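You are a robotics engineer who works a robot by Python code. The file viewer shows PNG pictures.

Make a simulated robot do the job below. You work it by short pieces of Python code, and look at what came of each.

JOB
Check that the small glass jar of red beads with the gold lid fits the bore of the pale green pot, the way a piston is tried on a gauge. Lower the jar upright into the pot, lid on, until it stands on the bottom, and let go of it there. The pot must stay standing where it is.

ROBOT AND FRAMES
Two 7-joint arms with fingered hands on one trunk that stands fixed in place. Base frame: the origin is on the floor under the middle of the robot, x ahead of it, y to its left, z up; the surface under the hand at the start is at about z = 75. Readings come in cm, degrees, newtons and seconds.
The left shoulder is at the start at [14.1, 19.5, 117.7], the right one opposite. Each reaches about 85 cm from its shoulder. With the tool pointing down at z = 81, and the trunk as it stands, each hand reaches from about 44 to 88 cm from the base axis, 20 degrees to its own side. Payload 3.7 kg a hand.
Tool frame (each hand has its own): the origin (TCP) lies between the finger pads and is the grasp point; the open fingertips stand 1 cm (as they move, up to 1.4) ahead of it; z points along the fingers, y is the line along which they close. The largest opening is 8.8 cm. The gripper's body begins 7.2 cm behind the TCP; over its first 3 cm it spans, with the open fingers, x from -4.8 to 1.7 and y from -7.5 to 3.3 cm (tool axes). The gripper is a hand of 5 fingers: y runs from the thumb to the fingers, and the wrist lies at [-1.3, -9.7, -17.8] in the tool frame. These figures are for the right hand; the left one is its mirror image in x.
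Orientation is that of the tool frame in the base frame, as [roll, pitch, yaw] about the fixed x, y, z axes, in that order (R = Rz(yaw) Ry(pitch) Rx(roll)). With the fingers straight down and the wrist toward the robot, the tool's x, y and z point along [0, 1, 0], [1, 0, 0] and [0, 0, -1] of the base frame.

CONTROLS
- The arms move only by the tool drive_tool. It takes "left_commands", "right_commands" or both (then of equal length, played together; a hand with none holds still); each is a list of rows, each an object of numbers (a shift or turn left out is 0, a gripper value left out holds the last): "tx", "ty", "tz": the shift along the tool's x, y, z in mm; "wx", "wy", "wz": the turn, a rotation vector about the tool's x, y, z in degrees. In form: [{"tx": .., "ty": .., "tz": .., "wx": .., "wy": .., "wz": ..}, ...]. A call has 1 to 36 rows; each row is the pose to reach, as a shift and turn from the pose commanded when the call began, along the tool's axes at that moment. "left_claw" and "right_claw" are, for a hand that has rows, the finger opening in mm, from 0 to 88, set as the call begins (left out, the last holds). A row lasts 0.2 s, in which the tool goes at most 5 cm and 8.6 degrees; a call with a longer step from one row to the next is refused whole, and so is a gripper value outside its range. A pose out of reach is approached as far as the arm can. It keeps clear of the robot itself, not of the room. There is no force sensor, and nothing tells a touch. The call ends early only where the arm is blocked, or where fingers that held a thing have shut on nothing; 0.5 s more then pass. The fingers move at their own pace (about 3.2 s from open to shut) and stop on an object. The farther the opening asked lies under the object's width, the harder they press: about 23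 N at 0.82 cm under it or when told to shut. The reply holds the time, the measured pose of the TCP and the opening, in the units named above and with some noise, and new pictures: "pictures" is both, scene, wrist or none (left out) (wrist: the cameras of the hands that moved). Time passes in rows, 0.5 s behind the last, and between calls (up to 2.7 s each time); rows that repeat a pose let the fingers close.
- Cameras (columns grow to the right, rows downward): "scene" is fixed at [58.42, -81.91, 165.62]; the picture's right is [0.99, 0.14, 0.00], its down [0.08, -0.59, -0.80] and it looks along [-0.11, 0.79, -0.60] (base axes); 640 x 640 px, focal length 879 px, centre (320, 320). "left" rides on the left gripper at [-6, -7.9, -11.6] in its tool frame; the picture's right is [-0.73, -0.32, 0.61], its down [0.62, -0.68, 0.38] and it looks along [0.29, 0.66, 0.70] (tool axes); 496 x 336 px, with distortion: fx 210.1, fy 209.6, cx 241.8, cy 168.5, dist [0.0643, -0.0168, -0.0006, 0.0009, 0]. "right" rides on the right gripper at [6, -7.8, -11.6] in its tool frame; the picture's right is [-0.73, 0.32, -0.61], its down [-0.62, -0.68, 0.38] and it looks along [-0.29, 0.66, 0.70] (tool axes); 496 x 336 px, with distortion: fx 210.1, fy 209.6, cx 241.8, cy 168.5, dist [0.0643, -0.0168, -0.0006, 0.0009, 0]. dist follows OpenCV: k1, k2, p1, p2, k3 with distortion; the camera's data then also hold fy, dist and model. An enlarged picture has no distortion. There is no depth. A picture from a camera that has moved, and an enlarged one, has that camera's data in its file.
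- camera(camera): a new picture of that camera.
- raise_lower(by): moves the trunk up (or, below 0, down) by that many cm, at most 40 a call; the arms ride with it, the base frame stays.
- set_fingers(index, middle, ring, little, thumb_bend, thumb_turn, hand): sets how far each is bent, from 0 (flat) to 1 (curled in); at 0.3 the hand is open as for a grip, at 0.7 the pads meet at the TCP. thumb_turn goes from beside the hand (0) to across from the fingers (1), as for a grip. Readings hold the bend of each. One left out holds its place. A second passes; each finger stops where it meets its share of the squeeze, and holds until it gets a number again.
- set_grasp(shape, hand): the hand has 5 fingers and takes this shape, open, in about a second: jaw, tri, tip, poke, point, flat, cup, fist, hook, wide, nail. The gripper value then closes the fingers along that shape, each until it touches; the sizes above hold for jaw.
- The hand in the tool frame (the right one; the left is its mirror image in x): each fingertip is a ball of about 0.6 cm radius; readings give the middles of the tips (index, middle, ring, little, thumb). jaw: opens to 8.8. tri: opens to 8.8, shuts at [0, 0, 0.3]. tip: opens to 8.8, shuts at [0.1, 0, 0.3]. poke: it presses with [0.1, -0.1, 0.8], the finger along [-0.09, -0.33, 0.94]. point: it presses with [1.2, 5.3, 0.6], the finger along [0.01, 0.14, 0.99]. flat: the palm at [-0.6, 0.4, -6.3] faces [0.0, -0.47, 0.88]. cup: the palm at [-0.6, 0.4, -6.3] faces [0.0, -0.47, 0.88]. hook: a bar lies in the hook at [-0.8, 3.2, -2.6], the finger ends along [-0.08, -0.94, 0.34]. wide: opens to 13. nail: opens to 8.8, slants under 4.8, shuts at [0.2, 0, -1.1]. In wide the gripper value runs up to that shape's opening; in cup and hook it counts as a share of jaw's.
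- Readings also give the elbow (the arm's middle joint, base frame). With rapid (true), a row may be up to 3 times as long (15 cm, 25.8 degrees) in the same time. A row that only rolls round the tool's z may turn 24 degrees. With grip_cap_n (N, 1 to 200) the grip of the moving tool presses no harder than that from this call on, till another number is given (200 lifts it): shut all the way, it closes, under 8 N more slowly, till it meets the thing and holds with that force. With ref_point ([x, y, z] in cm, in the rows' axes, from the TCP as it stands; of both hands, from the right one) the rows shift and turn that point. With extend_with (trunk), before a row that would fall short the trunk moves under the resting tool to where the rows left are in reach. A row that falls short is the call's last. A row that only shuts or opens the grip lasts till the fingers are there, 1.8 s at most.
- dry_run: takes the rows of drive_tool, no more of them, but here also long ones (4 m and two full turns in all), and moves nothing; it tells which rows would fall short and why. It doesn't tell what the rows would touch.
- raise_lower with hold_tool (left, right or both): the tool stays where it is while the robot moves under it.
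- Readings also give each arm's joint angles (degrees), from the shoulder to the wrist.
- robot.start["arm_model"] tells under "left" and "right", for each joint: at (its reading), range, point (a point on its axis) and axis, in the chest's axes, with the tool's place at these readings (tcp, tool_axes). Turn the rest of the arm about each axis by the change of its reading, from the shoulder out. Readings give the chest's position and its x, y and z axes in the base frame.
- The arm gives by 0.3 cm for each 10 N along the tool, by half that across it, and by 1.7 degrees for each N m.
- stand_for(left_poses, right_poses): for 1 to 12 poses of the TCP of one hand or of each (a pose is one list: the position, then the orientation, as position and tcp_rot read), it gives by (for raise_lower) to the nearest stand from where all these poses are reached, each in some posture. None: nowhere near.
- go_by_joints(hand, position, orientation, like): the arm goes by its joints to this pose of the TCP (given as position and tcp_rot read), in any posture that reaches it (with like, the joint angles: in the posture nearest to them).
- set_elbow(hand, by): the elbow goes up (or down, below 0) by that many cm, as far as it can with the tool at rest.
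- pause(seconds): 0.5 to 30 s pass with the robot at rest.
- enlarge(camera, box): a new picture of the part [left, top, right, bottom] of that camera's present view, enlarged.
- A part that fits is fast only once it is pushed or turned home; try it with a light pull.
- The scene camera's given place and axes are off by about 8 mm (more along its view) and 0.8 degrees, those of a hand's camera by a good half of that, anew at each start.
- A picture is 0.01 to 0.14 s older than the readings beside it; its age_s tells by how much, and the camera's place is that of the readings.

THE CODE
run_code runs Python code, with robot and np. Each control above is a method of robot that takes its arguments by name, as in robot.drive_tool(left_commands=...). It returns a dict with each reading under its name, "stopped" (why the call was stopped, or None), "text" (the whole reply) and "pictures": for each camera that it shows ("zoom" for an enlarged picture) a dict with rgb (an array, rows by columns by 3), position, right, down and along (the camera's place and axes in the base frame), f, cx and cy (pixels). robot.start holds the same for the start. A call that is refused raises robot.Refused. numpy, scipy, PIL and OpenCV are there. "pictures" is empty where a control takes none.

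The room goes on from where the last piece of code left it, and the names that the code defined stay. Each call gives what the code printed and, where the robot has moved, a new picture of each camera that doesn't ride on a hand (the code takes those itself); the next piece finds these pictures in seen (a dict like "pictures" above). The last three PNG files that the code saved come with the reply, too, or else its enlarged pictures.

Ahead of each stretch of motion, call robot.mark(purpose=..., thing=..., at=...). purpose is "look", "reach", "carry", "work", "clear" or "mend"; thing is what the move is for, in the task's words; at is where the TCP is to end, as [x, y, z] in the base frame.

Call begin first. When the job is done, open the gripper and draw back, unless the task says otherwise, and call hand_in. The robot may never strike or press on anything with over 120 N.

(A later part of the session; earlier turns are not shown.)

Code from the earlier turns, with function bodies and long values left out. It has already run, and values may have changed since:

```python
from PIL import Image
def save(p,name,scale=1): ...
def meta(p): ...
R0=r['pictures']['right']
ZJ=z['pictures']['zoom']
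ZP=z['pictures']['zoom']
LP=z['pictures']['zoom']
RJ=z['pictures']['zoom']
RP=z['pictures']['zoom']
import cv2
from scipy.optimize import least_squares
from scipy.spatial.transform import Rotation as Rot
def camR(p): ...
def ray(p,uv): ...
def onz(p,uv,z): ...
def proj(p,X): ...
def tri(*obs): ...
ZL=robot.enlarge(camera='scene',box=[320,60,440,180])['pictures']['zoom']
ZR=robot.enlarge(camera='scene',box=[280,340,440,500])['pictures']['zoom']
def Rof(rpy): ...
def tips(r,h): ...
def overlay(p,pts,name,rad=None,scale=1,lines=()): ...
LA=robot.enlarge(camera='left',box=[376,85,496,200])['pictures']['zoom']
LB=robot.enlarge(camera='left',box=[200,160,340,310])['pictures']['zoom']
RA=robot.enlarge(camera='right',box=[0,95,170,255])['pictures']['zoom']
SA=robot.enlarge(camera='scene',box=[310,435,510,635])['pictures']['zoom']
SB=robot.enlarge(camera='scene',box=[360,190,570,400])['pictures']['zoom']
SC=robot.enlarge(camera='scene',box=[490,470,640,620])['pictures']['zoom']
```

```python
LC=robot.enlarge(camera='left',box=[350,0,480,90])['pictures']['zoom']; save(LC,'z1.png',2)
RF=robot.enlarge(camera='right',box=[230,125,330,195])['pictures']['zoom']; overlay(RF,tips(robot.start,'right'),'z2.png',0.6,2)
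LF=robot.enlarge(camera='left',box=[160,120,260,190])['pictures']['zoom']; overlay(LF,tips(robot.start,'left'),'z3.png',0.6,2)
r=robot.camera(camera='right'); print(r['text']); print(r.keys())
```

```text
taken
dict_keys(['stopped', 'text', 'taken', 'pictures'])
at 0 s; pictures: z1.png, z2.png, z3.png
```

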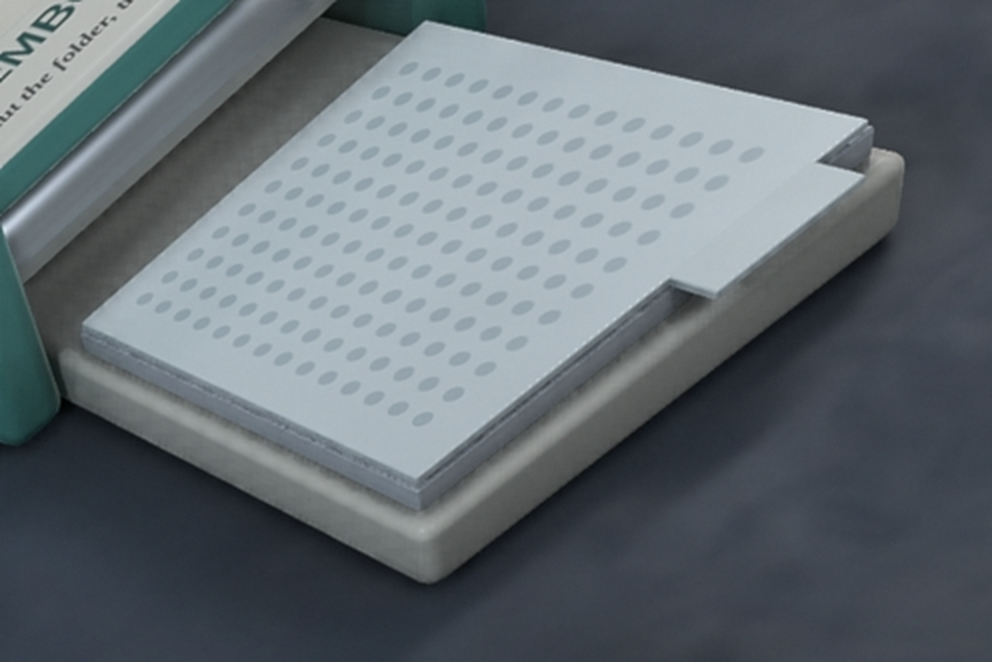

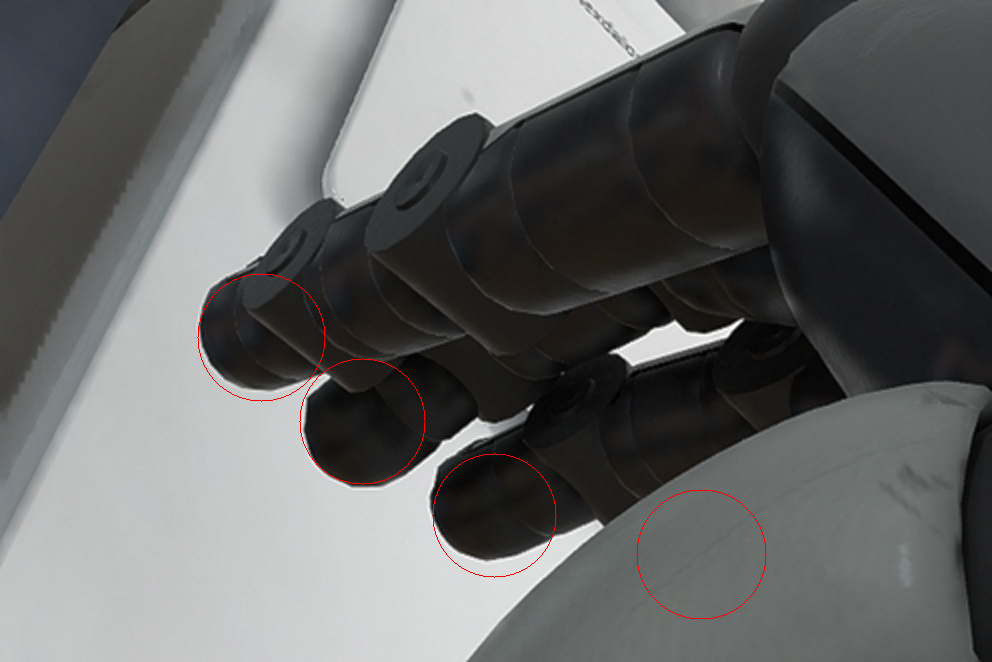

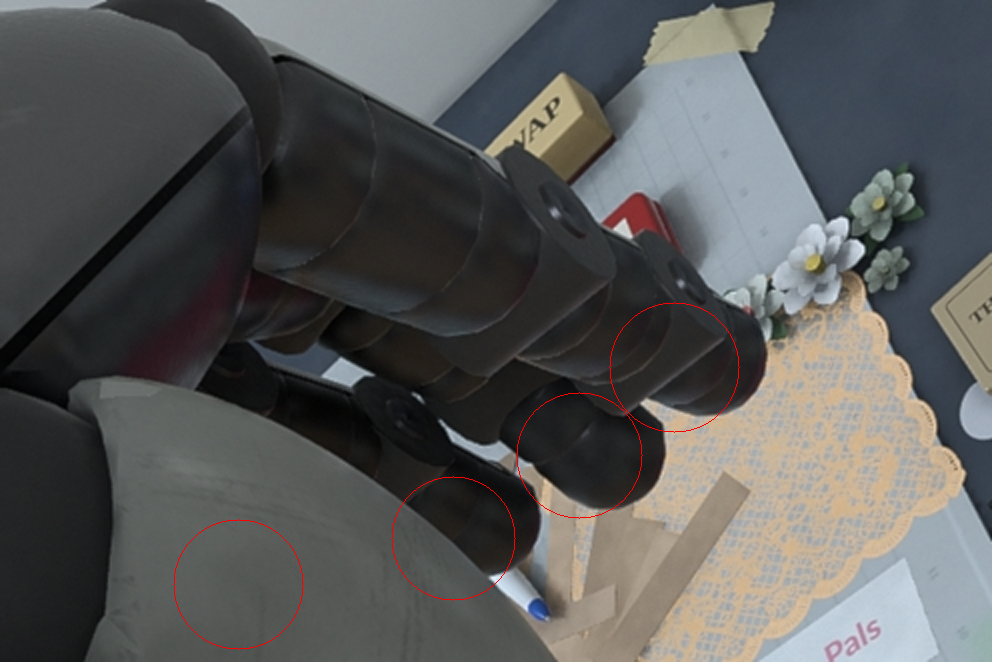

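```python
def corr(p,e):
    R=camR(p); U,_,Vt=np.linalg.svd(R); R=U@Vt
    q=dict(p); q['position']=np.array(p['position'])+R@e[:3]
    R2=R@Rot.from_rotvec(np.radians(e[3:6])).as_matrix()
    q['right'],q['down'],q['along']=R2.T
    return q
# name: list of (cam, pic, uv)
def s(p,u,v): return ('s',p,(u/1.5,v/1.5))
def l(p,u,v): return ('l',p,(u/2,v/2))
def rr(p,u,v): return ('r',p,(u/2,v/2))
F={
'w1':[s(SA,276,43),l(LA,816,589)],
'w2':[s(SA,625,59),l(LA,489,375)],
'w3':[s(SA,634,206),l(LA,653,249),rr(RA,114,67)],
'o2':[s(SA,651,282),l(LA,723,182),rr(RA,197,108)],
'o3':[s(SA,628,443),l(LA,935,57),rr(RA,325,211)],
'p1':[s(SA,272,479),rr(RA,170,416)],
'p2':[s(SA,661,491),rr(RA,376,221),l(LA,955,10)],
'p3':[s(SA,679,676),rr(RA,507,297)],
'p4':[s(SA,273,662),rr(RA,339,494)],
'b1':[s(SA,217,681),rr(RA,328,536)],
'b2':[s(SA,624,745),rr(RA,531,348)],
'b3':[s(SA,605,948),rr(RA,637,430)],
'b4':[s(SA,179,880),rr(RA,464,625)],
'e1':[s(SC,474,232),l(LC,422,419),rr(RP,682,424)],
'e2':[s(SC,518,623),l(LC,751,154),rr(RP,879,590)],
'u1':[s(SB,337,593),l(LB,569,351)],
'u2':[s(SB,57,502),l(LB,600,614)],
'h1':[s(SB,885,625),l(LB,425,86)],
'h2':[s(SB,758,516),l(LB,374,192)],
'd1':[s(SB,372,756),l(LB,704,229)],
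'd2':[s(SB,119,700),l(LB,778,419)],
'k1':[s(SB,479,715),l(LB,641,175)],
'k2':[s(SB,554,810),l(LB,695,80)],
'n2':[s(SB,798,83),l(LB,43,399)],
}
flat=['w1','w2','w3','o2','o3','p1','p2','p3','p4','b1','b2','b3','b4']
TL=tips(robot.start,'left');TR=tips(robot.start,'right')
K=[(s(ZL,188,771),TL[4],0.08),(s(ZL,748,823),TL[0],0.08),(s(ZR,133,671),TR[4],0.08),
   (rr(RF,262,328),TR[0],0.06),(rr(RF,365,425),TR[1],0.06),(rr(RF,490,501),TR[2],0.06),
   (l(LF,705,354),TL[0],0.06),(l(LF,603,449),TL[1],0.06),(l(LF,482,517),TL[2],0.06)]
def BA(F,K,flat,verbose=True,ztp=(75,1.0)):
    names=list(F); X0=np.array([tri(*[(p,uv) for c,p,uv in F[n]])[0] for n in names])
    idx={'s':0,'l':6,'r':12}
    def res(x):
        o=[];X=x[19:].reshape(-1,3)
        for n,Xi in zip(names,X):
            for c,p,uv in F[n]:
                q=corr(p,x[idx[c]:idx[c]+6]); o+=list((proj(q,Xi)[0]-uv)/0.7)
            if n in flat: o.append((Xi[2]-x[18]-0.04)/0.02)
        for (c,p,uv),Xi,sg in K:
            q=corr(p,x[idx[c]:idx[c]+6]); d=(Xi-q['position'])@q['along']
            o+=list((proj(q,Xi)[0]-uv)*d/p['f']/sg)
        o+=list(x[0:6]/[.5,.5,.8,.5,.5,.5])+list(x[6:18]/0.3)+[(x[18]-ztp[0])/ztp[1]]
        return np.array(o)
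    so=least_squares(res,np.r_[np.zeros(18),75,X0.ravel()],loss='soft_l1',f_scale=2)
    C=np.linalg.inv(so.jac.T@so.jac); sd=np.sqrt(np.diag(C))
    if verbose:
        print('cost',so.cost,len(so.fun),'max',np.abs(so.fun).max()); print(so.x[:18].reshape(3,6),sd[:18].reshape(3,6),'zt',so.x[18],sd[18], 'w2',so.x[22:25],sd[22:25])
    return {c:so.x[i:i+6] for c,i in idx.items()},so.x[18],dict(zip(names,so.x[19:].reshape(-1,3))),so
E,zt,PX,so=BA(F,K,flat)
print(so.fun[-37:])
print({k:v for k,v in PX.items()})
```

```text
cost 13.03955251087199 158 max 2.0586916737263725
[[-0.21 -0.57  0.07  0.09  0.16  0.39]
 [-0.14  0.16 -0.54  0.14 -0.23 -0.62]
 [-0.05  0.06  0.1   0.03  0.18 -0.  ]] [[0.23 0.23 0.27 0.12 0.13 0.13]
 [0.07 0.07 0.1  0.16 0.15 0.1 ]
 [0.09 0.07 0.13 0.18 0.21 0.11]] zt 74.92430598778563 0.13015852729948 w2 [62.98 11.34 74.96] [0.11 0.09 0.13]
[-0.55  0.03  0.49 -0.36  0.3  -0.37 -0.14  0.39 -0.51 -1.59  0.82  1.42
 -0.69  0.46  0.61 -1.07  0.26  0.8  -0.42 -1.15  0.09  0.18  0.32  0.79
 -0.45  0.52 -1.8   0.47 -0.76 -2.06 -0.17  0.21  0.34  0.11  0.6  -0.01
 -0.08]
{'w1': array([52.46, 10.61, 74.97]), 'w2': array([62.98, 11.34, 74.96]), 'w3': array([63.39,  5.31, 74.97]), 'o2': array([63.94,  2.48, 74.96]), 'o3': array([63.42, -3.53, 74.97]), 'p1': array([53.84, -6.04, 74.97]), 'p2': array([64.34, -5.05, 74.96]), 'p3': array([ 64.91, -11.08,  74.96]), 'p4': array([ 54.42, -12.03,  74.97]), 'b1': array([ 53.03, -12.82,  74.97]), 'b2': array([ 63.55, -13.41,  74.96]), 'b3': array([ 63.22, -19.4 ,  74.96]), 'b4': array([ 52.69, -18.85,  74.96]), 'e1': array([78.91, -1.2 , 78.72]), 'e2': array([ 78.91, -10.84,  78.65]), 'u1': array([61.12, 42.07, 75.21]), 'u2': array([50.11, 46.5 , 75.32]), 'h1': array([81.54, 42.88, 75.04]), 'h2': array([77.2 , 49.45, 75.02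]), 'd1': array([62.66, 32.62, 75.01]), 'd2': array([53.41, 34.59, 75.11]), 'k1': array([66.33, 33.55, 76.53]), 'k2': array([68.91, 28.36, 76.67]), 'n2': array([80.69, 83.21, 75.59])}
at 0 s; pictures: none, as the robot has not moved
```

```python
from scipy.ndimage import map_coordinates, gaussian_filter
E,zt,PX,so=BA(F,K,flat,ztp=(75,0.15))
def circ(x,y,z,r,a0=0,a1=360,n=90):
    a=np.radians(np.linspace(a0,a1,n)); return np.c_[x+r*np.cos(a),y+r*np.sin(a),np.full(n,z)]
def edgepts(q,C,w,sign,sig=0.8,thr=2):
    g=gaussian_filter(np.asarray(q['rgb'],float).mean(2),sig)
    uv=proj(q,C); t=np.gradient(uv,axis=0); t/=np.linalg.norm(t,axis=1,keepdims=True); n=np.c_[-t[:,1],t[:,0]]
    ss=np.arange(-w,w+.01,.25); out=[]
    for p_,n_ in zip(uv,n):
        P=p_+ss[:,None]*n_-0.5
        if P.min()<1 or P[:,0].max()>g.shape[1]-2 or P[:,1].max()>g.shape[0]-2: continue
        v=map_coordinates(g,[P[:,1],P[:,0]],order=3); d=np.gradient(v,ss); d=d*sign if sign else np.abs(d)
        i=d.argmax()
        if d[i]>thr and 0<i<len(ss)-1: out.append(p_+ss[i]*n_)
    return np.array(out)
qP=corr(ZP,E['s']);qL=corr(LP,E['l']);qR=corr(RP,E['r']);qJ=corr(ZJ,E['s']);qRJ=corr(RJ,E['r'])
def fitc(obs,x0,fixz=None):
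    def res(x):
        z=x[2] if fixz is None else fixz
        return np.concatenate([np.linalg.norm(onz(q,uv,z)[:,:2]-x[:2],axis=1)-x[3] for q,uv in obs]+[[0 if fixz is None else x[2]-fixz]])
    so=least_squares(res,x0,loss='soft_l1',f_scale=0.03); return so.x,np.std(so.fun)
inn=fitc([(qP,[(168,150),(488,182),(315,61),(345,270)]),(qL,np.array([(272,290),(641,210),(510,111),(400,387)])/2)],[67.5,12.5,85,3.8]);print(inn)
c=inn[0]
ob=[(q,edgepts(q,circ(*c),4,+1)) for q in (qP,qL,qR)]
print([len(o[1]) for o in ob]); c,sd=fitc(ob,c); print('inner',c,sd)
for o in ob: print(fitc([o],c,c[2]))
pot=c
lid=fitc([(qJ,[(222,160),(444,165),(332,82),(332,243)]),(qRJ,np.array([(143,230),(30,107),(110,152),(0,378),(100,320)])/2)],[50.4,-6,84,2.2]);print('lid',lid)
lid=lid[0]
x,y,z,r_=pot
overlay(qP,[],'z1.png',None,1.5,[circ(*pot),circ(x,y,z-0.1,r_+0.4),circ(x,y,zt,r_+0.3,180,360)])
overlay(qL,[],'z2.png',None,2,[circ(*pot),circ(x,y,z-0.1,r_+0.4),circ(x,y,zt,r_+0.3,60,240),circ(x,y,zt+0.6,r_,-80,30),circ(x,y,zt+1.6,r_,-80,30)])
x,y,z,r_=lid
overlay(qJ,[],'z3.png',None,1.5,[circ(*lid),circ(x,y,z-1.8,r_+0.05,180,360),circ(x,y,zt,2.4,180,360),circ(x,y,zt+5.5,2.6)])
```

```text
cost 13.11109982605188 158 max 2.066623540991791
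[[-0.21 -0.56  0.12  0.11  0.16  0.39]
 [-0.13  0.16 -0.55  0.16 -0.23 -0.62]
 [-0.05  0.07  0.1   0.04  0.18  0.  ]] [[0.23 0.22 0.24 0.12 0.13 0.13]
 [0.07 0.07 0.1  0.15 0.15 0.09]
 [0.09 0.07 0.13 0.18 0.21 0.11]] zt 74.95613212283125 0.09931249203667687 w2 [62.97 11.33 74.99] [0.11 0.08 0.1 ]
(array([67.59, 13.16, 84.94,  3.78]), np.float64(0.016501007395274134))
[90, 90, 32]
inner [67.58 13.16 84.91  3.79] 0.019607111893351955
(array([67.59, 13.16, 84.91,  3.8 ]), np.float64(0.008245331387499898))
(array([67.58, 13.16, 84.91,  3.79]), np.float64(0.026329526353802972))
(array([67.59, 13.15, 84.91,  3.77]), np.float64(0.006120906141652133))
lid (array([50.43, -5.36, 84.09,  2.17]), np.float64(0.033089850322005))
at 0 s; pictures: z1.png, z2.png, z3.png
```

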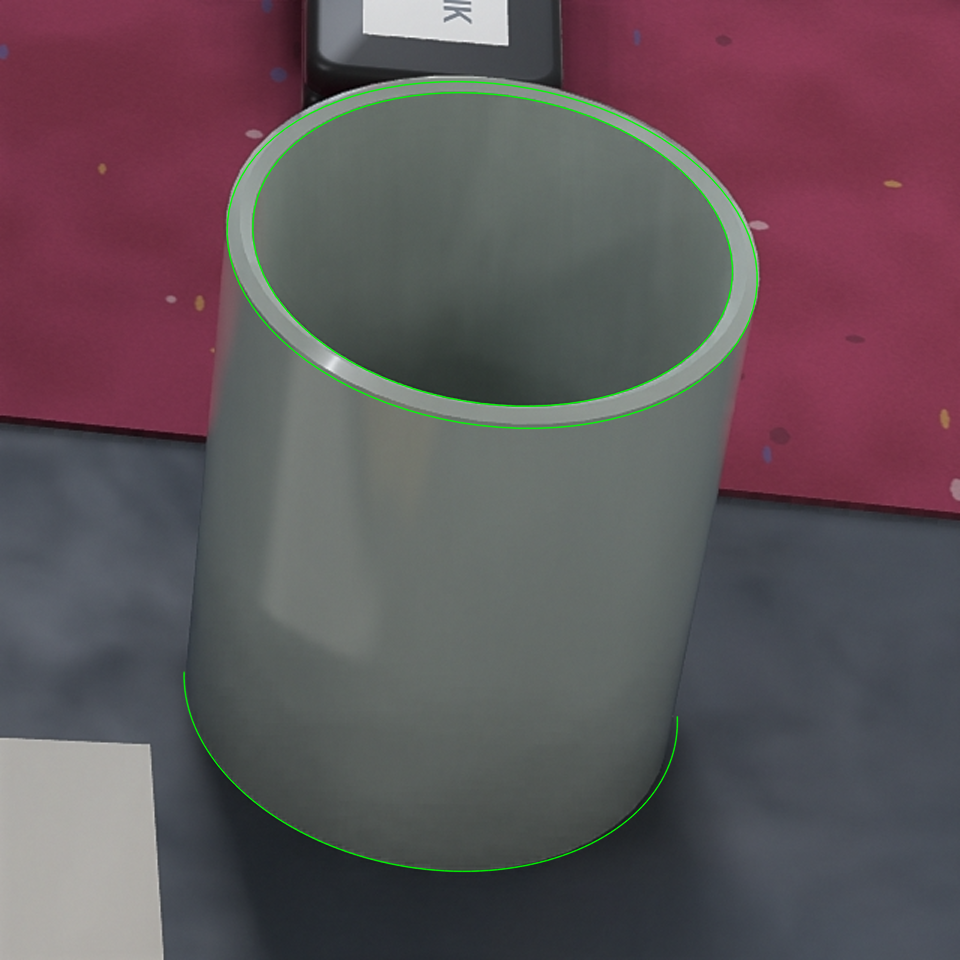

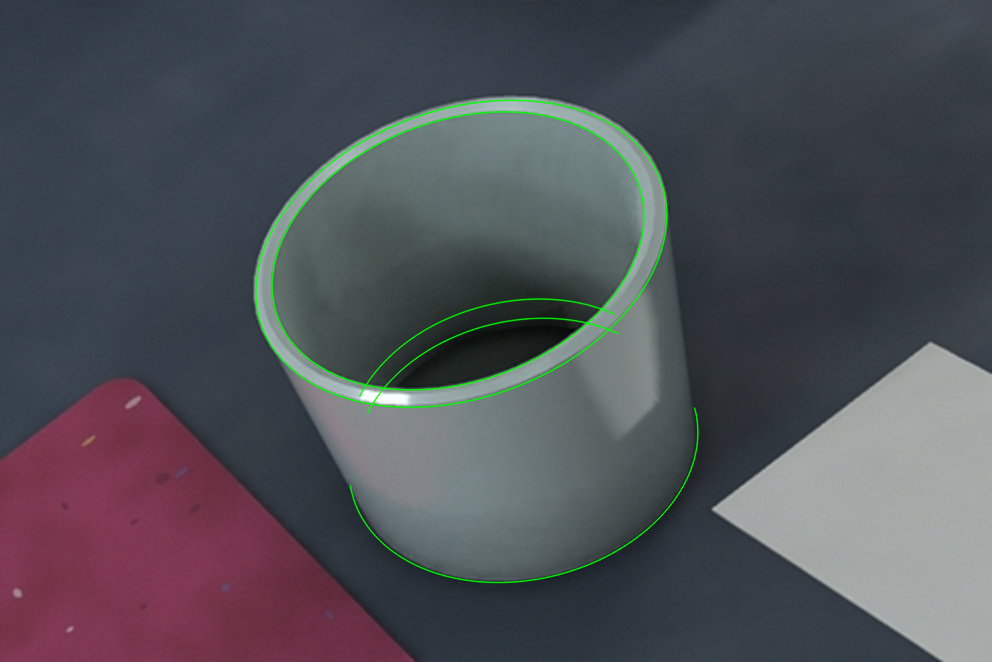

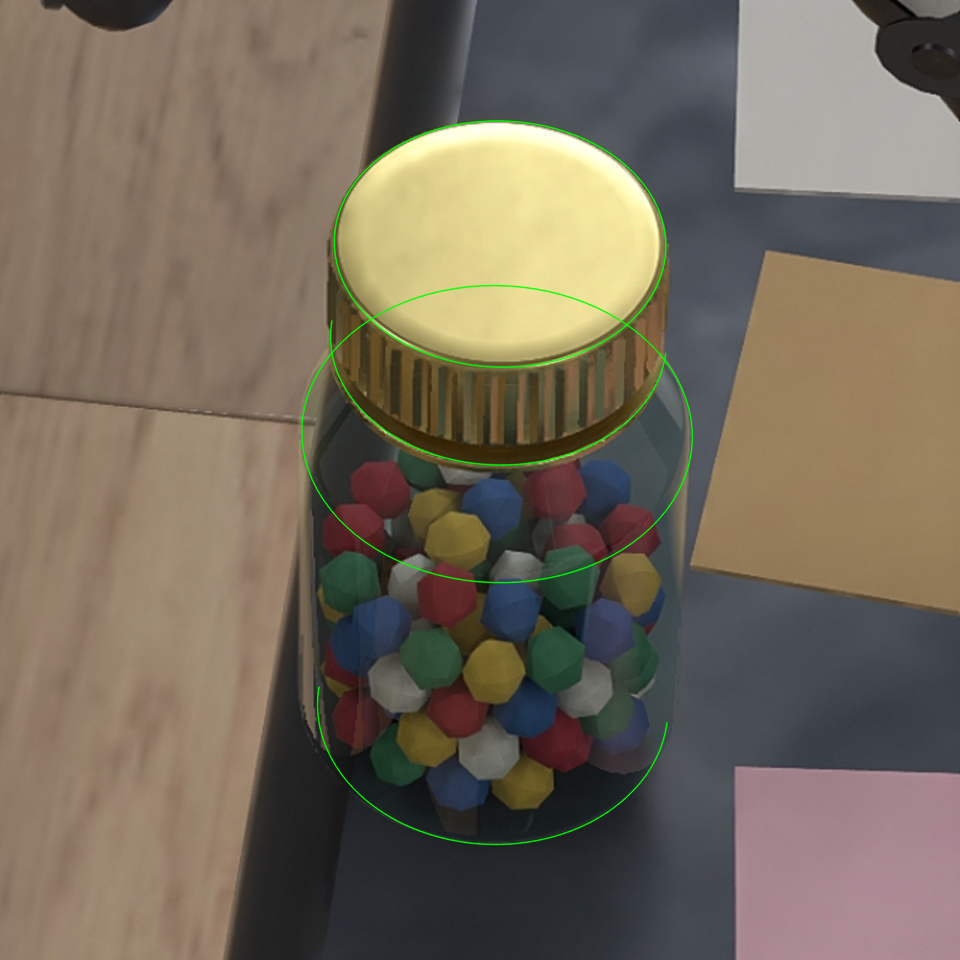

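```python
qZL=corr(ZL,E['s']);qLF=corr(LF,E['l']);qLB=corr(LB,E['l'])
Pl=np.array(robot.start['left_position']);Rl=Rof(robot.start['left_tcp_rot'])
def tl(X): return (X-Pl)@Rl
for n,o in dict(pip=[(qZL,(686/1.5,661/1.5)),(qLF,(565/2,207/2))],dip=[(qZL,(722/1.5,769/1.5)),(qLF,(686/2,275/2))],tip_ip=[(qZL,(208/1.5,698/1.5)),(qLB,(478/2,418/2))]).items():
    X,e=tri(*o);print(n,tl(X),e)
def onplane(q,uv,xt):
    d=ray(q,uv)[0];o=q['position'];n=Rl[:,0];t=((Pl+n*xt-o)@n)/(d@n);return tl(o+t*d)
print('idx mcp',onplane(qZL,(625/1.5,448/1.5),-1.12))
print('idx tip',onplane(qZL,(748/1.5,823/1.5),-0.48))
print('idx nail',onplane(qZL,(787/1.5,825/1.5),-0.48))
print('mid mcp',onplane(qZL,(650/1.5,390/1.5),0.7),'pip',onplane(qZL,(788/1.5,605/1.5),0.0),'dip',onplane(qZL,(790/1.5,737/1.5),0.15))
print('thumb mcp',onplane(qZL,(272/1.5,543/1.5),-0.3),'cmc',onplane(qZL,(335/1.5,365/1.5),-0.6),'nail',onplane(qZL,(139/1.5,770/1.5),0))
# pot floor
uv=np.array([(400,384),(430,360),(470,338),(520,327),(570,328)])/2
for h in (0.3,0.4,0.5,0.6,0.8): print(h,np.linalg.norm(onz(qL,uv,zt+h)[:,:2]-pot[:2],axis=1))
LP2=robot.enlarge(camera='left',box=[350,110,410,150])['pictures']['zoom']
im=np.asarray(LP2['rgb'],float); Image.fromarray((255*(im/255)**0.5).astype(np.uint8)).resize((992,662),Image.LANCZOS).save('z1.png')
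```

```text
pip [-1.4   3.69 -3.14] [np.float64(0.04815081552654812), np.float64(0.04815081552653446)]
dip [-1.25  4.42 -1.14] [np.float64(0.010091954623077774), np.float64(0.010091954623084508)]
tip_ip [-0.92 -4.53 -1.78] [np.float64(0.020191980136472082), np.float64(0.020191980136460473)]
idx mcp [-1.12  2.47 -6.86]
idx tip [-0.48  4.92  0.22]
idx nail [-0.48  5.59  0.22]
mid mcp [ 0.7   2.77 -7.13] pip [-0.    5.35 -3.67] dip [ 0.15  5.53 -1.15]
thumb mcp [-0.3  -3.51 -4.45] cmc [-0.6  -2.48 -7.85] nail [-0.   -5.81  0.1 ]
0.3 [3.64 3.65 3.73 3.72 3.7 ]
0.4 [3.59 3.59 3.67 3.65 3.65]
0.5 [3.53 3.52 3.6  3.59 3.59]
0.6 [3.48 3.46 3.53 3.53 3.54]
0.8 [3.37 3.34 3.4  3.4  3.43]
at 0 s; pictures: z1.png
```

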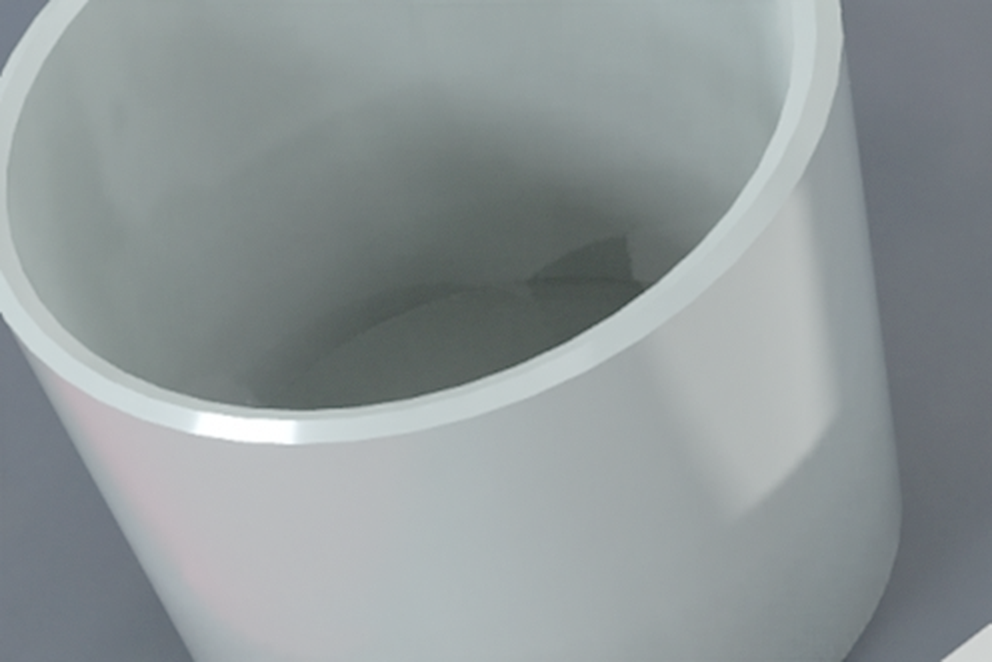

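```python
cmdP=np.array(robot.start['left_position'],float); cmdR=Rof([180,0,90])
def rows_for(Ps,Rs=None):
    out=[]
    for i,P in enumerate(Ps):
        t=cmdR.T@(np.array(P)-cmdP)*10
        w=np.zeros(3) if Rs is None else Rot.from_matrix(cmdR.T@Rs[i]).as_rotvec(degrees=True)
        out.append(dict(tx=float(t[0]),ty=float(t[1]),tz=float(t[2]),wx=float(w[0]),wy=float(w[1]),wz=float(w[2])))
    return out
d=robot.dry_run(left_commands=rows_for([(50.4,-5.3,88),(50.4,-5.3,84),(50.4,-5.3,96),(67.5,13.2,96),(67.5,13.2,84.4),(67.5,13.2,95),(60,22,102)]))
print(d['text'])
# refine lid
c=lid.copy()
g=np.asarray(ZJ['rgb'],float)
for row in (175,190,205): print(row, np.round(g[row,210:226].mean(1)), np.round(g[row,438:452].mean(1)))
for z in (84.0,84.1,84.2):
    print(z,onz(qJ,[(218.5,175),(446.5,180)],z-0.3).mean(0), onz(qJ,[(332,82),(332,240)],z))
```

```text
every row is in reach
left fingertips at the last pose, as now bent (base frame): [[64.8, 21.5, 101.8], [64.9, 22.9, 101.7], [64.9, 24.3, 102.0], [64.7, 25.6, 103.6], [54.9, 22.0, 101.9]]
175 [119. 119. 118. 117. 118. 119. 120. 120.  95.  62.  69.  91.  90.  82.
  78.  72.] [143.  95. 103. 113. 100.  84.  88. 103.  85.  83.  85.  84.  84.  83.]
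190 [121. 122. 121. 121. 120. 122. 131. 115.  67.  44.  48.  50.  50.  49.
  48.  50.] [93. 83. 78. 81. 87. 90. 87. 86. 80. 79. 83. 83. 83. 83.]
205 [122. 121. 124. 122. 123. 124. 132. 115.  66.  46.  51.  50.  50.  49.
  66.  63.] [83. 80. 80. 85. 92. 77. 71. 82. 86. 87. 88. 88. 87. 88.]
84.0 [50.43 -5.43 83.7 ] [[50.16 -3.17 84.  ]
 [50.63 -7.32 84.  ]]
84.1 [50.44 -5.52 83.8 ] [[50.17 -3.26 84.1 ]
 [50.64 -7.41 84.1 ]]
84.2 [50.45 -5.61 83.9 ] [[50.18 -3.36 84.2 ]
 [50.65 -7.5  84.2 ]]
at 0 s; pictures: scene
```

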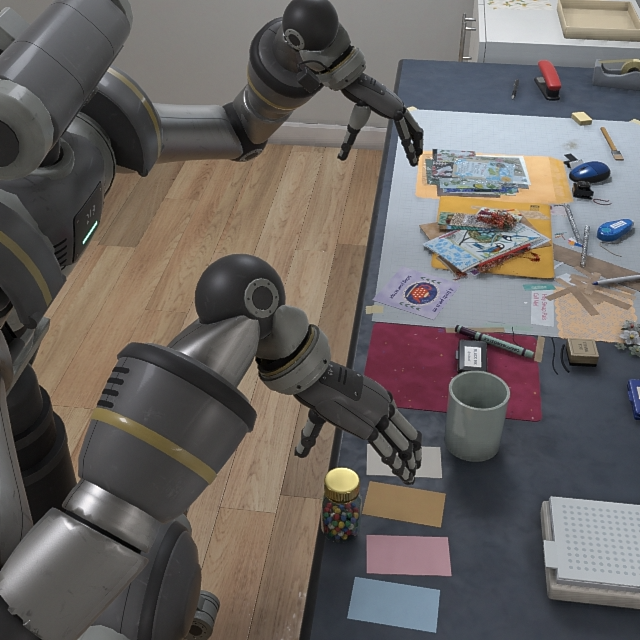

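```python
from scipy.interpolate import CubicSpline
def ease(n):
    t=np.arange(1,n+1)/n; return 0.5-0.5*np.cos(np.pi*t)
def bez(ctrl,n):
    ctrl=np.array(ctrl,float); t=np.linspace(0,1,400)[:,None,None]; P=np.repeat(ctrl[None],400,0)
    while P.shape[1]>1: P=P[:,:-1]*(1-t)+P[:,1:]*t
    return along(P[:,0],n)
def along(P,n):
    sl=np.r_[0,np.cumsum(np.linalg.norm(np.diff(P,axis=0),axis=1))]
    return np.array([np.interp(ease(n)*sl[-1],sl,P[:,k]) for k in range(3)]).T
def show(r):
    print('stopped',r['stopped'])
    for k in ('time_s','left_position','left_tcp_rot','left_opening','left_bend','left_fingertips','left_joint angles','chest position','right_position'): print(k,r.get(k))
def go(Ps,Rs=None,**kw):
    global cmdP,cmdR,last
    r=robot.drive_tool(left_commands=rows_for(Ps,Rs),**kw)
    cmdP=np.array(Ps[-1],float)
    if Rs is not None: cmdR=Rs[-1]
    last=r; show(r); return r
pre=[50.42,-5.3,86.6]
robot.mark(purpose='reach',thing='small glass jar with the gold lid',at=[50.42,-5.3,83.9])
r=robot.set_grasp(shape='tip',hand='left'); show(r)
r=go(bez([cmdP,(50.6,8,102),(50.42,-5.3,96),pre],17),left_claw=60)
print(r['text'])
A1=robot.camera(camera='left')['pictures']['left']; 
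A1s=robot.enlarge(camera='scene',box=[288,420,398,530])['pictures']['zoom']
A1z=robot.enlarge(camera='left',box=[190,140,340,280])['pictures']['zoom']
rA1=r
overlay(corr(A1,E['l']),tips(r,'left')[[0,4]],'z1.png',0.6,2,[circ(*lid)])
overlay(corr(A1s,E['s']),tips(r,'left')[[0,4]],'z2.png',0.6,1.5,[circ(*lid)])
overlay(corr(A1z,E['l']),tips(r,'left')[[0,4]],'z3.png',0.6,2,[circ(*lid)])
```

```text
stopped None
time_s 0.9
left_position [51.15, 30.95, 110.72]
left_tcp_rot [180.0, 0.0, 90.0]
left_opening 8.8
left_bend [0.31, 0.9, 0.92, 0.92, 0.33, 0.97]
left_fingertips [[-0.12, 4.93, 0.19], [0.72, -0.33, -3.42], [2.03, -0.68, -4.18], [3.12, -0.76, -4.65], [-0.01, -4.98, 0.07]]
left_joint angles [56.4, 57.8, -0.9, 131.2, 65.1, -111.2, 37.1]
chest position [12.13, -0.02, 118.21]
right_position [53.41, -23.08, 106.68]
stopped None
time_s 4.8
left_position [50.28, -5.2, 86.61]
left_tcp_rot [180.0, 0.0, 90.0]
left_opening 6.33
left_bend [0.42, 0.93, 0.95, 0.96, 0.41, 1.0]
left_fingertips [[-0.09, 3.61, 0.4], [0.72, -0.29, -3.99], [2.1, -0.63, -4.74], [3.12, -0.67, -5.19], [-0.04, -3.74, 0.23]]
left_joint angles [85.3, 17.6, -93.8, 118.9, 29.5, -98.0, 98.7]
chest position [12.1, -0.02, 118.23]
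right_position [53.4, -23.09, 106.69]
time_s: 4.8
left_position: [50.28, -5.2, 86.61]
left_tcp_rot: [180.0, 0.0, 90.0]
left_opening: 6.33
left_shape: tip
left_bend: [0.42, 0.93, 0.95, 0.96, 0.41, 1.0]
left_fingertips: [[-0.09, 3.61, 0.4], [0.72, -0.29, -3.99], [2.1, -0.63, -4.74], [3.12, -0.67, -5.19], [-0.04, -3.74, 0.23]]
left_joint angles: [85.3, 17.6, -93.8, 118.9, 29.5, -98.0, 98.7]
left_elbow: [44.11, 26.85, 104.78]
right_position: [53.4, -23.09, 106.69]
right_tcp_rot: [-180.0, 0.1, 90.0]
right_opening: 8.77
right_shape: jaw
right_bend: [0.3, 0.3, 0.3, 0.3, 0.3, 0.97]
right_fingertips: [[0.48, 4.94, 0.19], [-0.89, 5.11, 0.29], [-2.4, 4.95, -0.09], [-3.61, 4.74, -1.61], [-0.02, -4.97, 0.13]]
right_joint angles: [73.0, 60.5, -34.4, 133.7, -119.4, 99.9, -125.4]
right_elbow: [30.36, -47.54, 109.41]
left joints allow a turn about the tool's z of: [260.0, -70.0]
trunk travel left (down, up): [-19.8, 21.8]
chest position: [12.1, -0.02, 118.23]
chest axes: [[0.9519, 0.0, -0.3064], [0.0, 1.0, 0.0], [0.3064, 0.0, 0.9519]]
at 5 s; pictures: scene, z1.png, z2.png, z3.png
```

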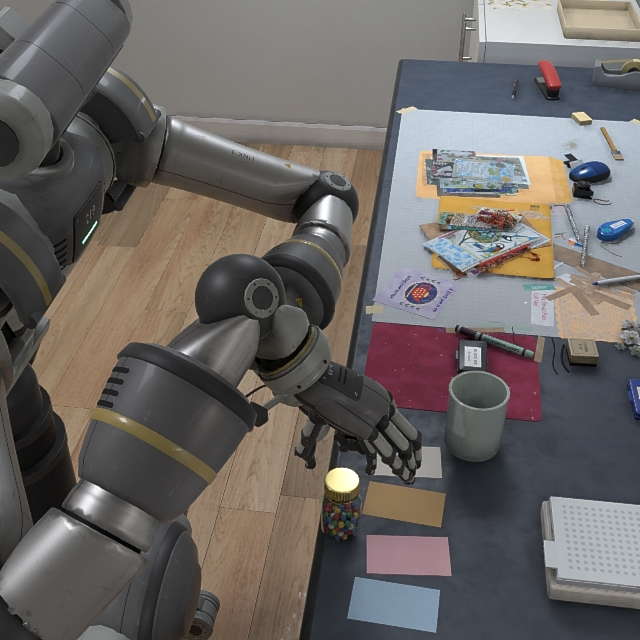

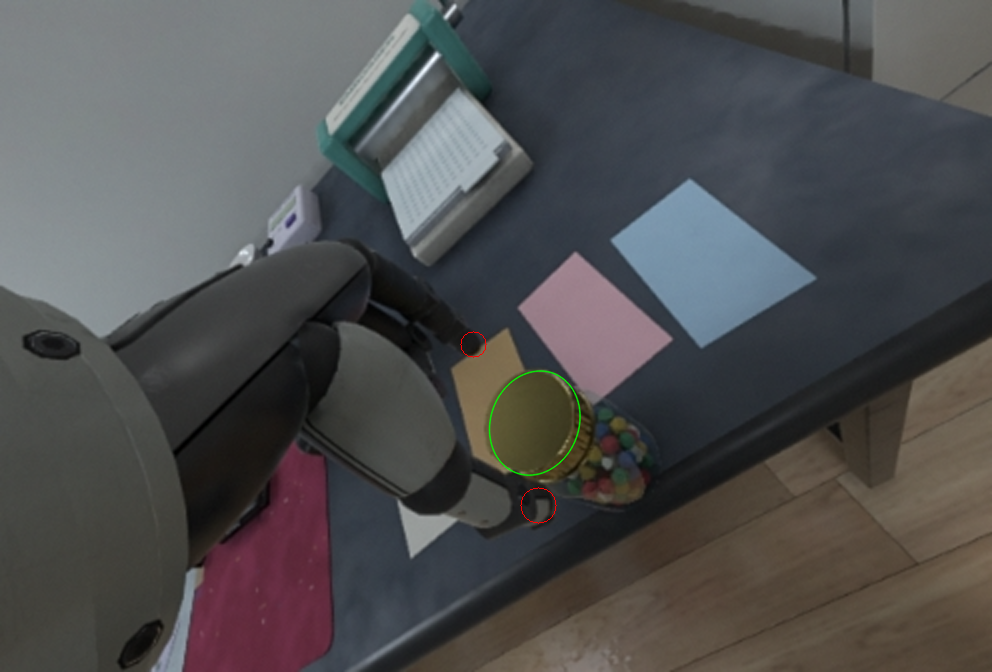

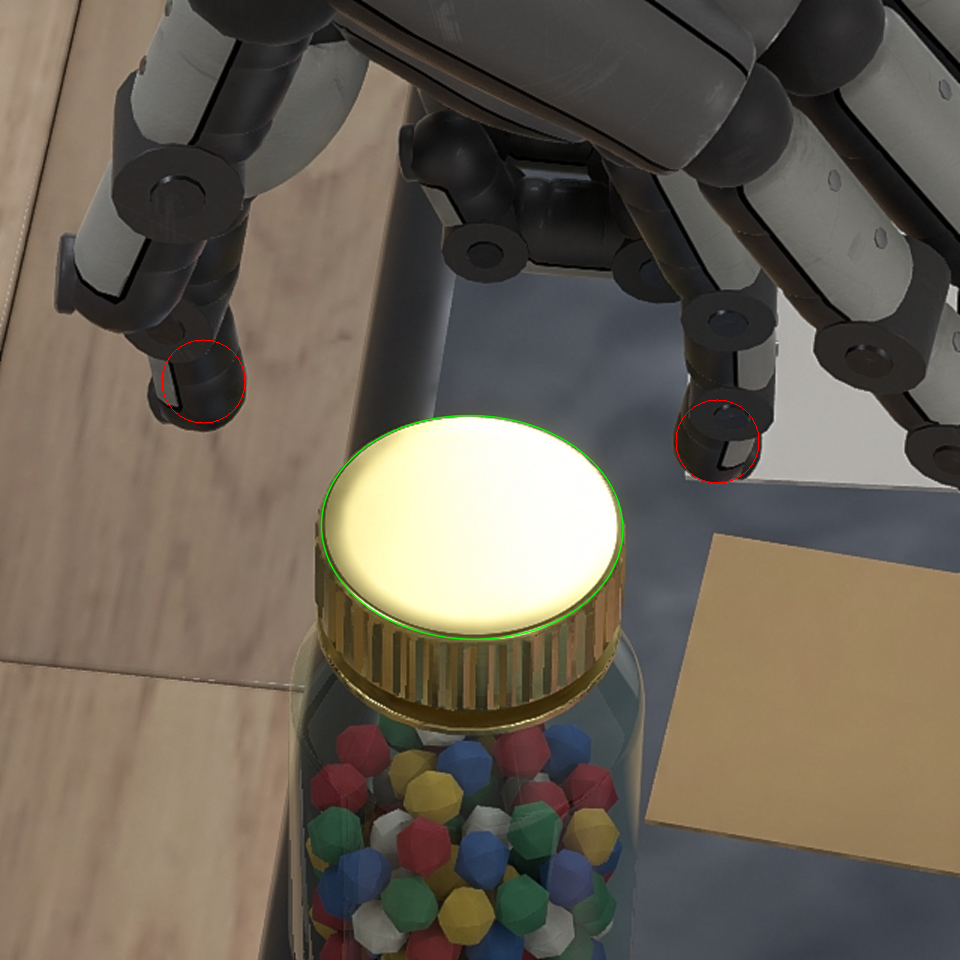

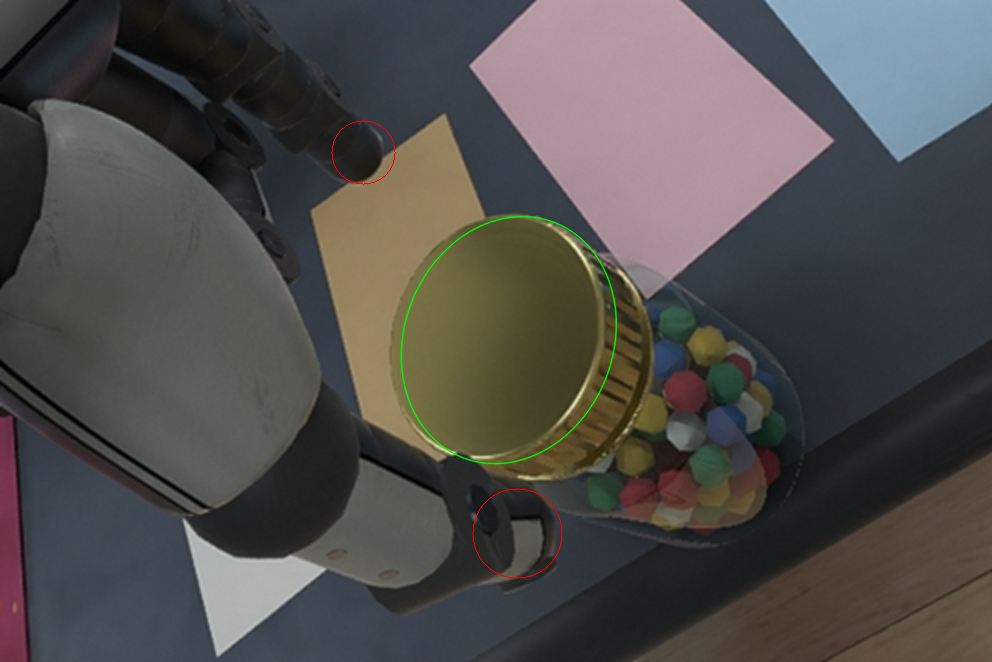

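```python
A1b=robot.enlarge(camera='left',box=[190,40,420,190])['pictures']['zoom']; save(A1b,'z1.png',2)
A1c=robot.enlarge(camera='left',box=[215,155,315,250])['pictures']['zoom']; save(A1c,'z2.png',2)
A1r=robot.enlarge(camera='right',box=[0,140,90,240])['pictures']['zoom']; save(A1r,'z3.png',2)
print(meta(A1b),meta(A1c),meta(A1z))
```

```text
{'position': array([ 42.32, -11.14,  98.31]), 'right': array([-0.32, -0.73, -0.61]), 'down': array([-0.68,  0.62, -0.38]), 'along': array([ 0.66,  0.29, -0.7 ]), 'f': 466.7, 'cx': 114.5, 'cy': 280.9, 'age_s': 0.114} {'position': array([ 42.32, -11.14,  98.31]), 'right': array([-0.32, -0.73, -0.61]), 'down': array([-0.68,  0.62, -0.38]), 'along': array([ 0.66,  0.29, -0.7 ]), 'f': 736.0, 'cx': 167.7, 'cy': 47.1, 'age_s': 0.114} {'position': array([ 42.32, -11.14,  98.31]), 'right': array([-0.32, -0.73, -0.61]), 'down': array([-0.68,  0.62, -0.38]), 'along': array([ 0.66,  0.29, -0.7 ]), 'f': 501.6, 'cx': 194.0, 'cy': 68.0, 'age_s': 0.114}
at 5 s; pictures: z1.png, z2.png, z3.png
```

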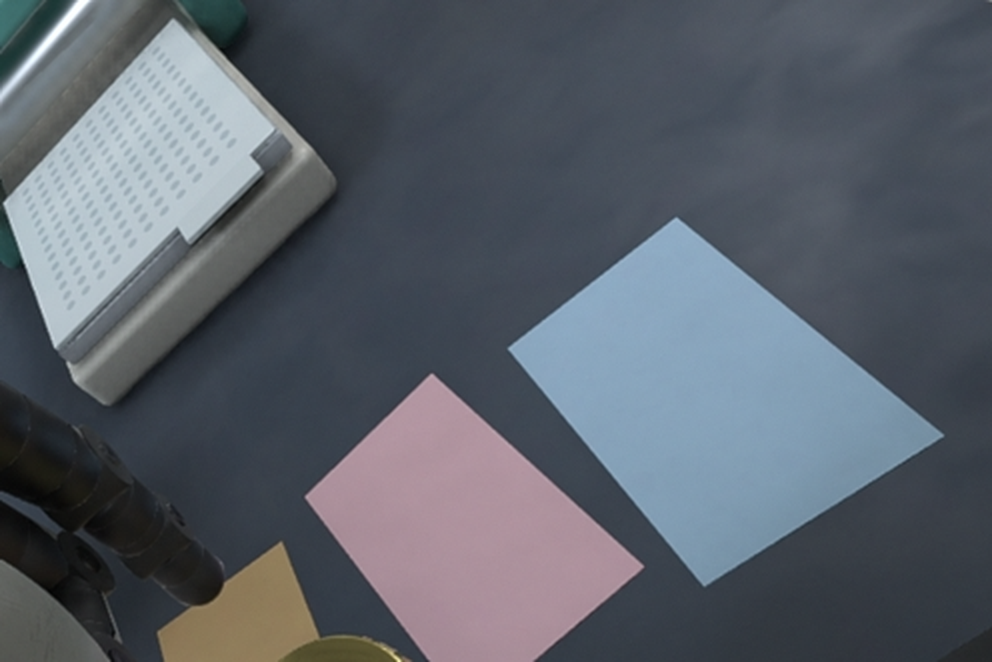

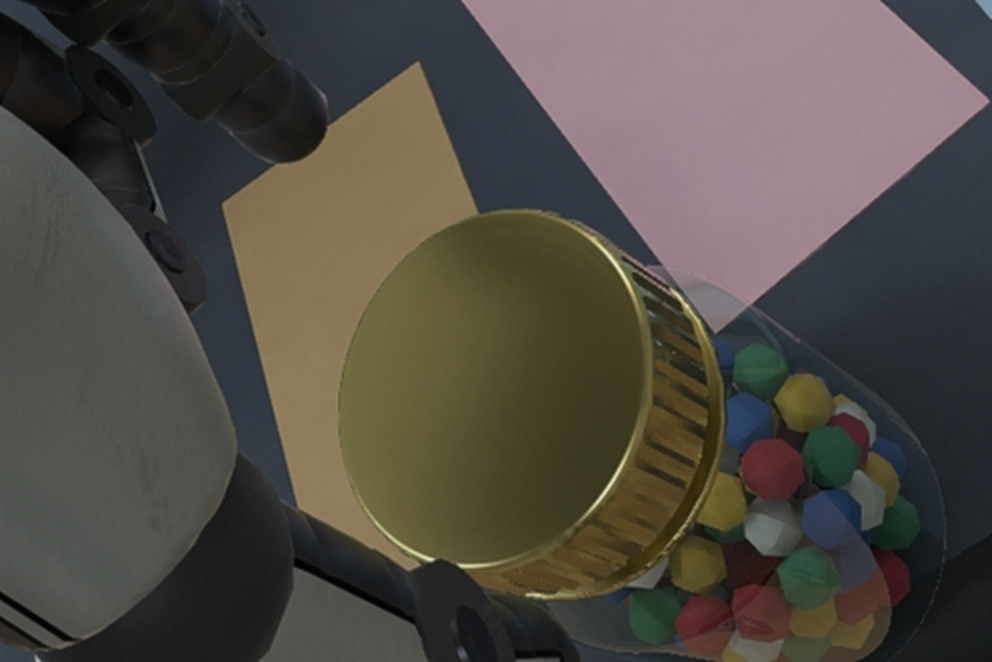

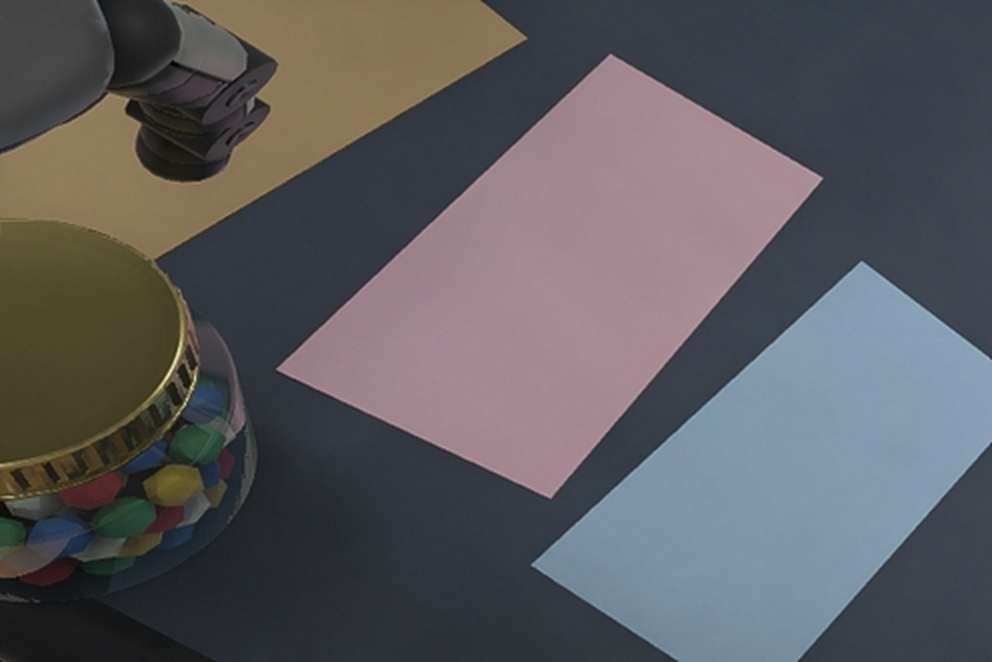

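```python
for n,o in dict(p2=l(A1b,304,497),p3=l(A1b,432,373),p4=l(A1b,645,567),b1=l(A1b,704,587),b2=l(A1b,508,348),b3=l(A1b,677,217),b4=l(A1b,945,436),o3=l(A1c,419,61),o2=l(A1c,221,205),w1=l(A1z,216,658),e1=l(A1b,71,305),e2=l(A1b,232,142)).items(): F[n].append(o)
T1=tips(rA1,'left')
K+=[(l(A1c,281,115),T1[0],0.06),(s(A1s,716,441),T1[0],0.06),(s(A1s,202,388),T1[4],0.06),(rr(A1r,184,144),T1[0],0.08)]
def vkey(c,p): return (c,)+tuple(np.round(p['position'],2))
def BA2(F,K,flat,ztp=(75,0.2)):
    names=list(F); X0=np.array([tri(*[(p,uv) for c,p,uv in F[n]])[0] for n in names])
    idx={'s':0,'l':6,'r':12}
    views=sorted({vkey(c,p) for n in names for c,p,uv in F[n] if c!='s'}); vi={v:19+6*i for i,v in enumerate(views)}; n0=19+6*len(views)
    def ee(x,c,p):
        k=vkey(c,p); return x[idx[c]:idx[c]+6]+(x[vi[k]:vi[k]+6] if k in vi else 0)
    def res(x):
        o=[];X=x[n0:].reshape(-1,3);cache={}
        def Q(c,p):
            if id(p) not in cache: cache[id(p)]=corr(p,ee(x,c,p))
            return cache[id(p)]
        for n,Xi in zip(names,X):
            for c,p,uv in F[n]: o+=list((proj(Q(c,p),Xi)[0]-uv)/0.5)
            if n in flat: o.append((Xi[2]-x[18]-0.04)/0.02)
        for (c,p,uv),Xi,sg in K:
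            q=Q(c,p); d=(Xi-q['position'])@q['along']
            o+=list((proj(q,Xi)[0]-uv)*d/p['f']/sg)
        o+=list(x[0:6]/[.5,.5,.8,.5,.5,.5])+list(x[6:18]/0.3)+[(x[18]-ztp[0])/ztp[1]]+list((x[19:n0].reshape(-1,6)/[.03,.03,.03,.06,.06,.06]).ravel())
        return np.array(o)
    so=least_squares(res,np.r_[np.zeros(18),75,np.zeros(n0-19),X0.ravel()],loss='soft_l1',f_scale=2)
    sd=np.sqrt(np.diag(np.linalg.inv(so.jac.T@so.jac)))
    print('cost',so.cost,len(so.fun),'max',np.abs(so.fun).max()); print(so.x[:n0].round(2),'zt',so.x[18],sd[18]); print(so.fun[-n0-2*len(K):-n0])
    return (lambda c,p: corr(p,ee(so.x,c,p))),so.x[18],dict(zip(names,so.x[n0:].reshape(-1,3)))
CC,zt,PX=BA2(F,K,flat)
qc=CC('l',A1c);qs=CC('s',A1s);qr=CC('r',A1r)
obs=[(qs,np.array([(322,520),(622,530),(470,416),(472,636)])/1.5),(qc,np.array([(338,420),(360,320),(420,245),(520,209),(600,238),(648,380),(620,470),(540,549),(470,567),(380,528)])/2),(qr,np.array([(20,218),(110,232),(155,260),(185,330),(120,418),(0,467)])/2)]
lid,sd=fitc(obs,lid);print(lid,sd)
for o in obs: print(fitc([o],lid,lid[2]))
qP=CC('s',ZP);qL=CC('l',LP);qR=CC('r',RP)
pot,sd=fitc([(q,o[1]) for q,o in zip((qP,qL,qR),ob)],pot);print(pot,sd)
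x,y,z,r_=lid
Ls=[circ(*lid),circ(x,y,z-1.8,2.25),circ(x,y,zt+0.3,2.6)]
overlay(qc,T1[[0,4]],'z1.png',0.6,2,Ls);overlay(CC('s',ZJ),[],'z2.png',0.6,1.5,Ls)
print(T1)
```

```text
cost 23.56046530569714 208 max 2.062645464726333
[-0.26 -0.46  0.28  0.16  0.19  0.36 -0.01  0.2  -0.61  0.28 -0.28 -0.62
 -0.03  0.09  0.13  0.08  0.16  0.03 75.05  0.03 -0.   -0.    0.01  0.04
 -0.01 -0.03  0.   -0.   -0.   -0.06 -0.01 -0.01 -0.01 -0.01  0.02 -0.02
  0.01] zt 75.04710183426207 0.05901230375189171
[-0.57  0.11  0.64 -0.22  0.19 -0.1  -0.17  0.41 -0.51 -1.56  0.87  1.45
 -1.49  0.49 -0.12 -1.09 -0.38  0.74  1.14  0.48 -0.    0.79 -0.06 -0.87
  0.59  0.64]
[50.46 -5.37 84.18  2.15] 0.024455863235131273
(array([50.45, -5.36, 84.18,  2.14]), np.float64(0.011442846775089274))
(array([50.45, -5.37, 84.18,  2.15]), np.float64(0.012536388400532589))
(array([50.46, -5.37, 84.18,  2.17]), np.float64(0.0338249773621018))
[67.56 13.14 84.99  3.79] 0.019885526329134297
[[53.89 -5.29 86.21]
 [49.99 -4.48 90.6 ]
 [49.65 -3.1  91.35]
 [49.61 -2.08 91.8 ]
 [46.54 -5.24 86.38]]
at 5 s; pictures: z1.png, z2.png
```

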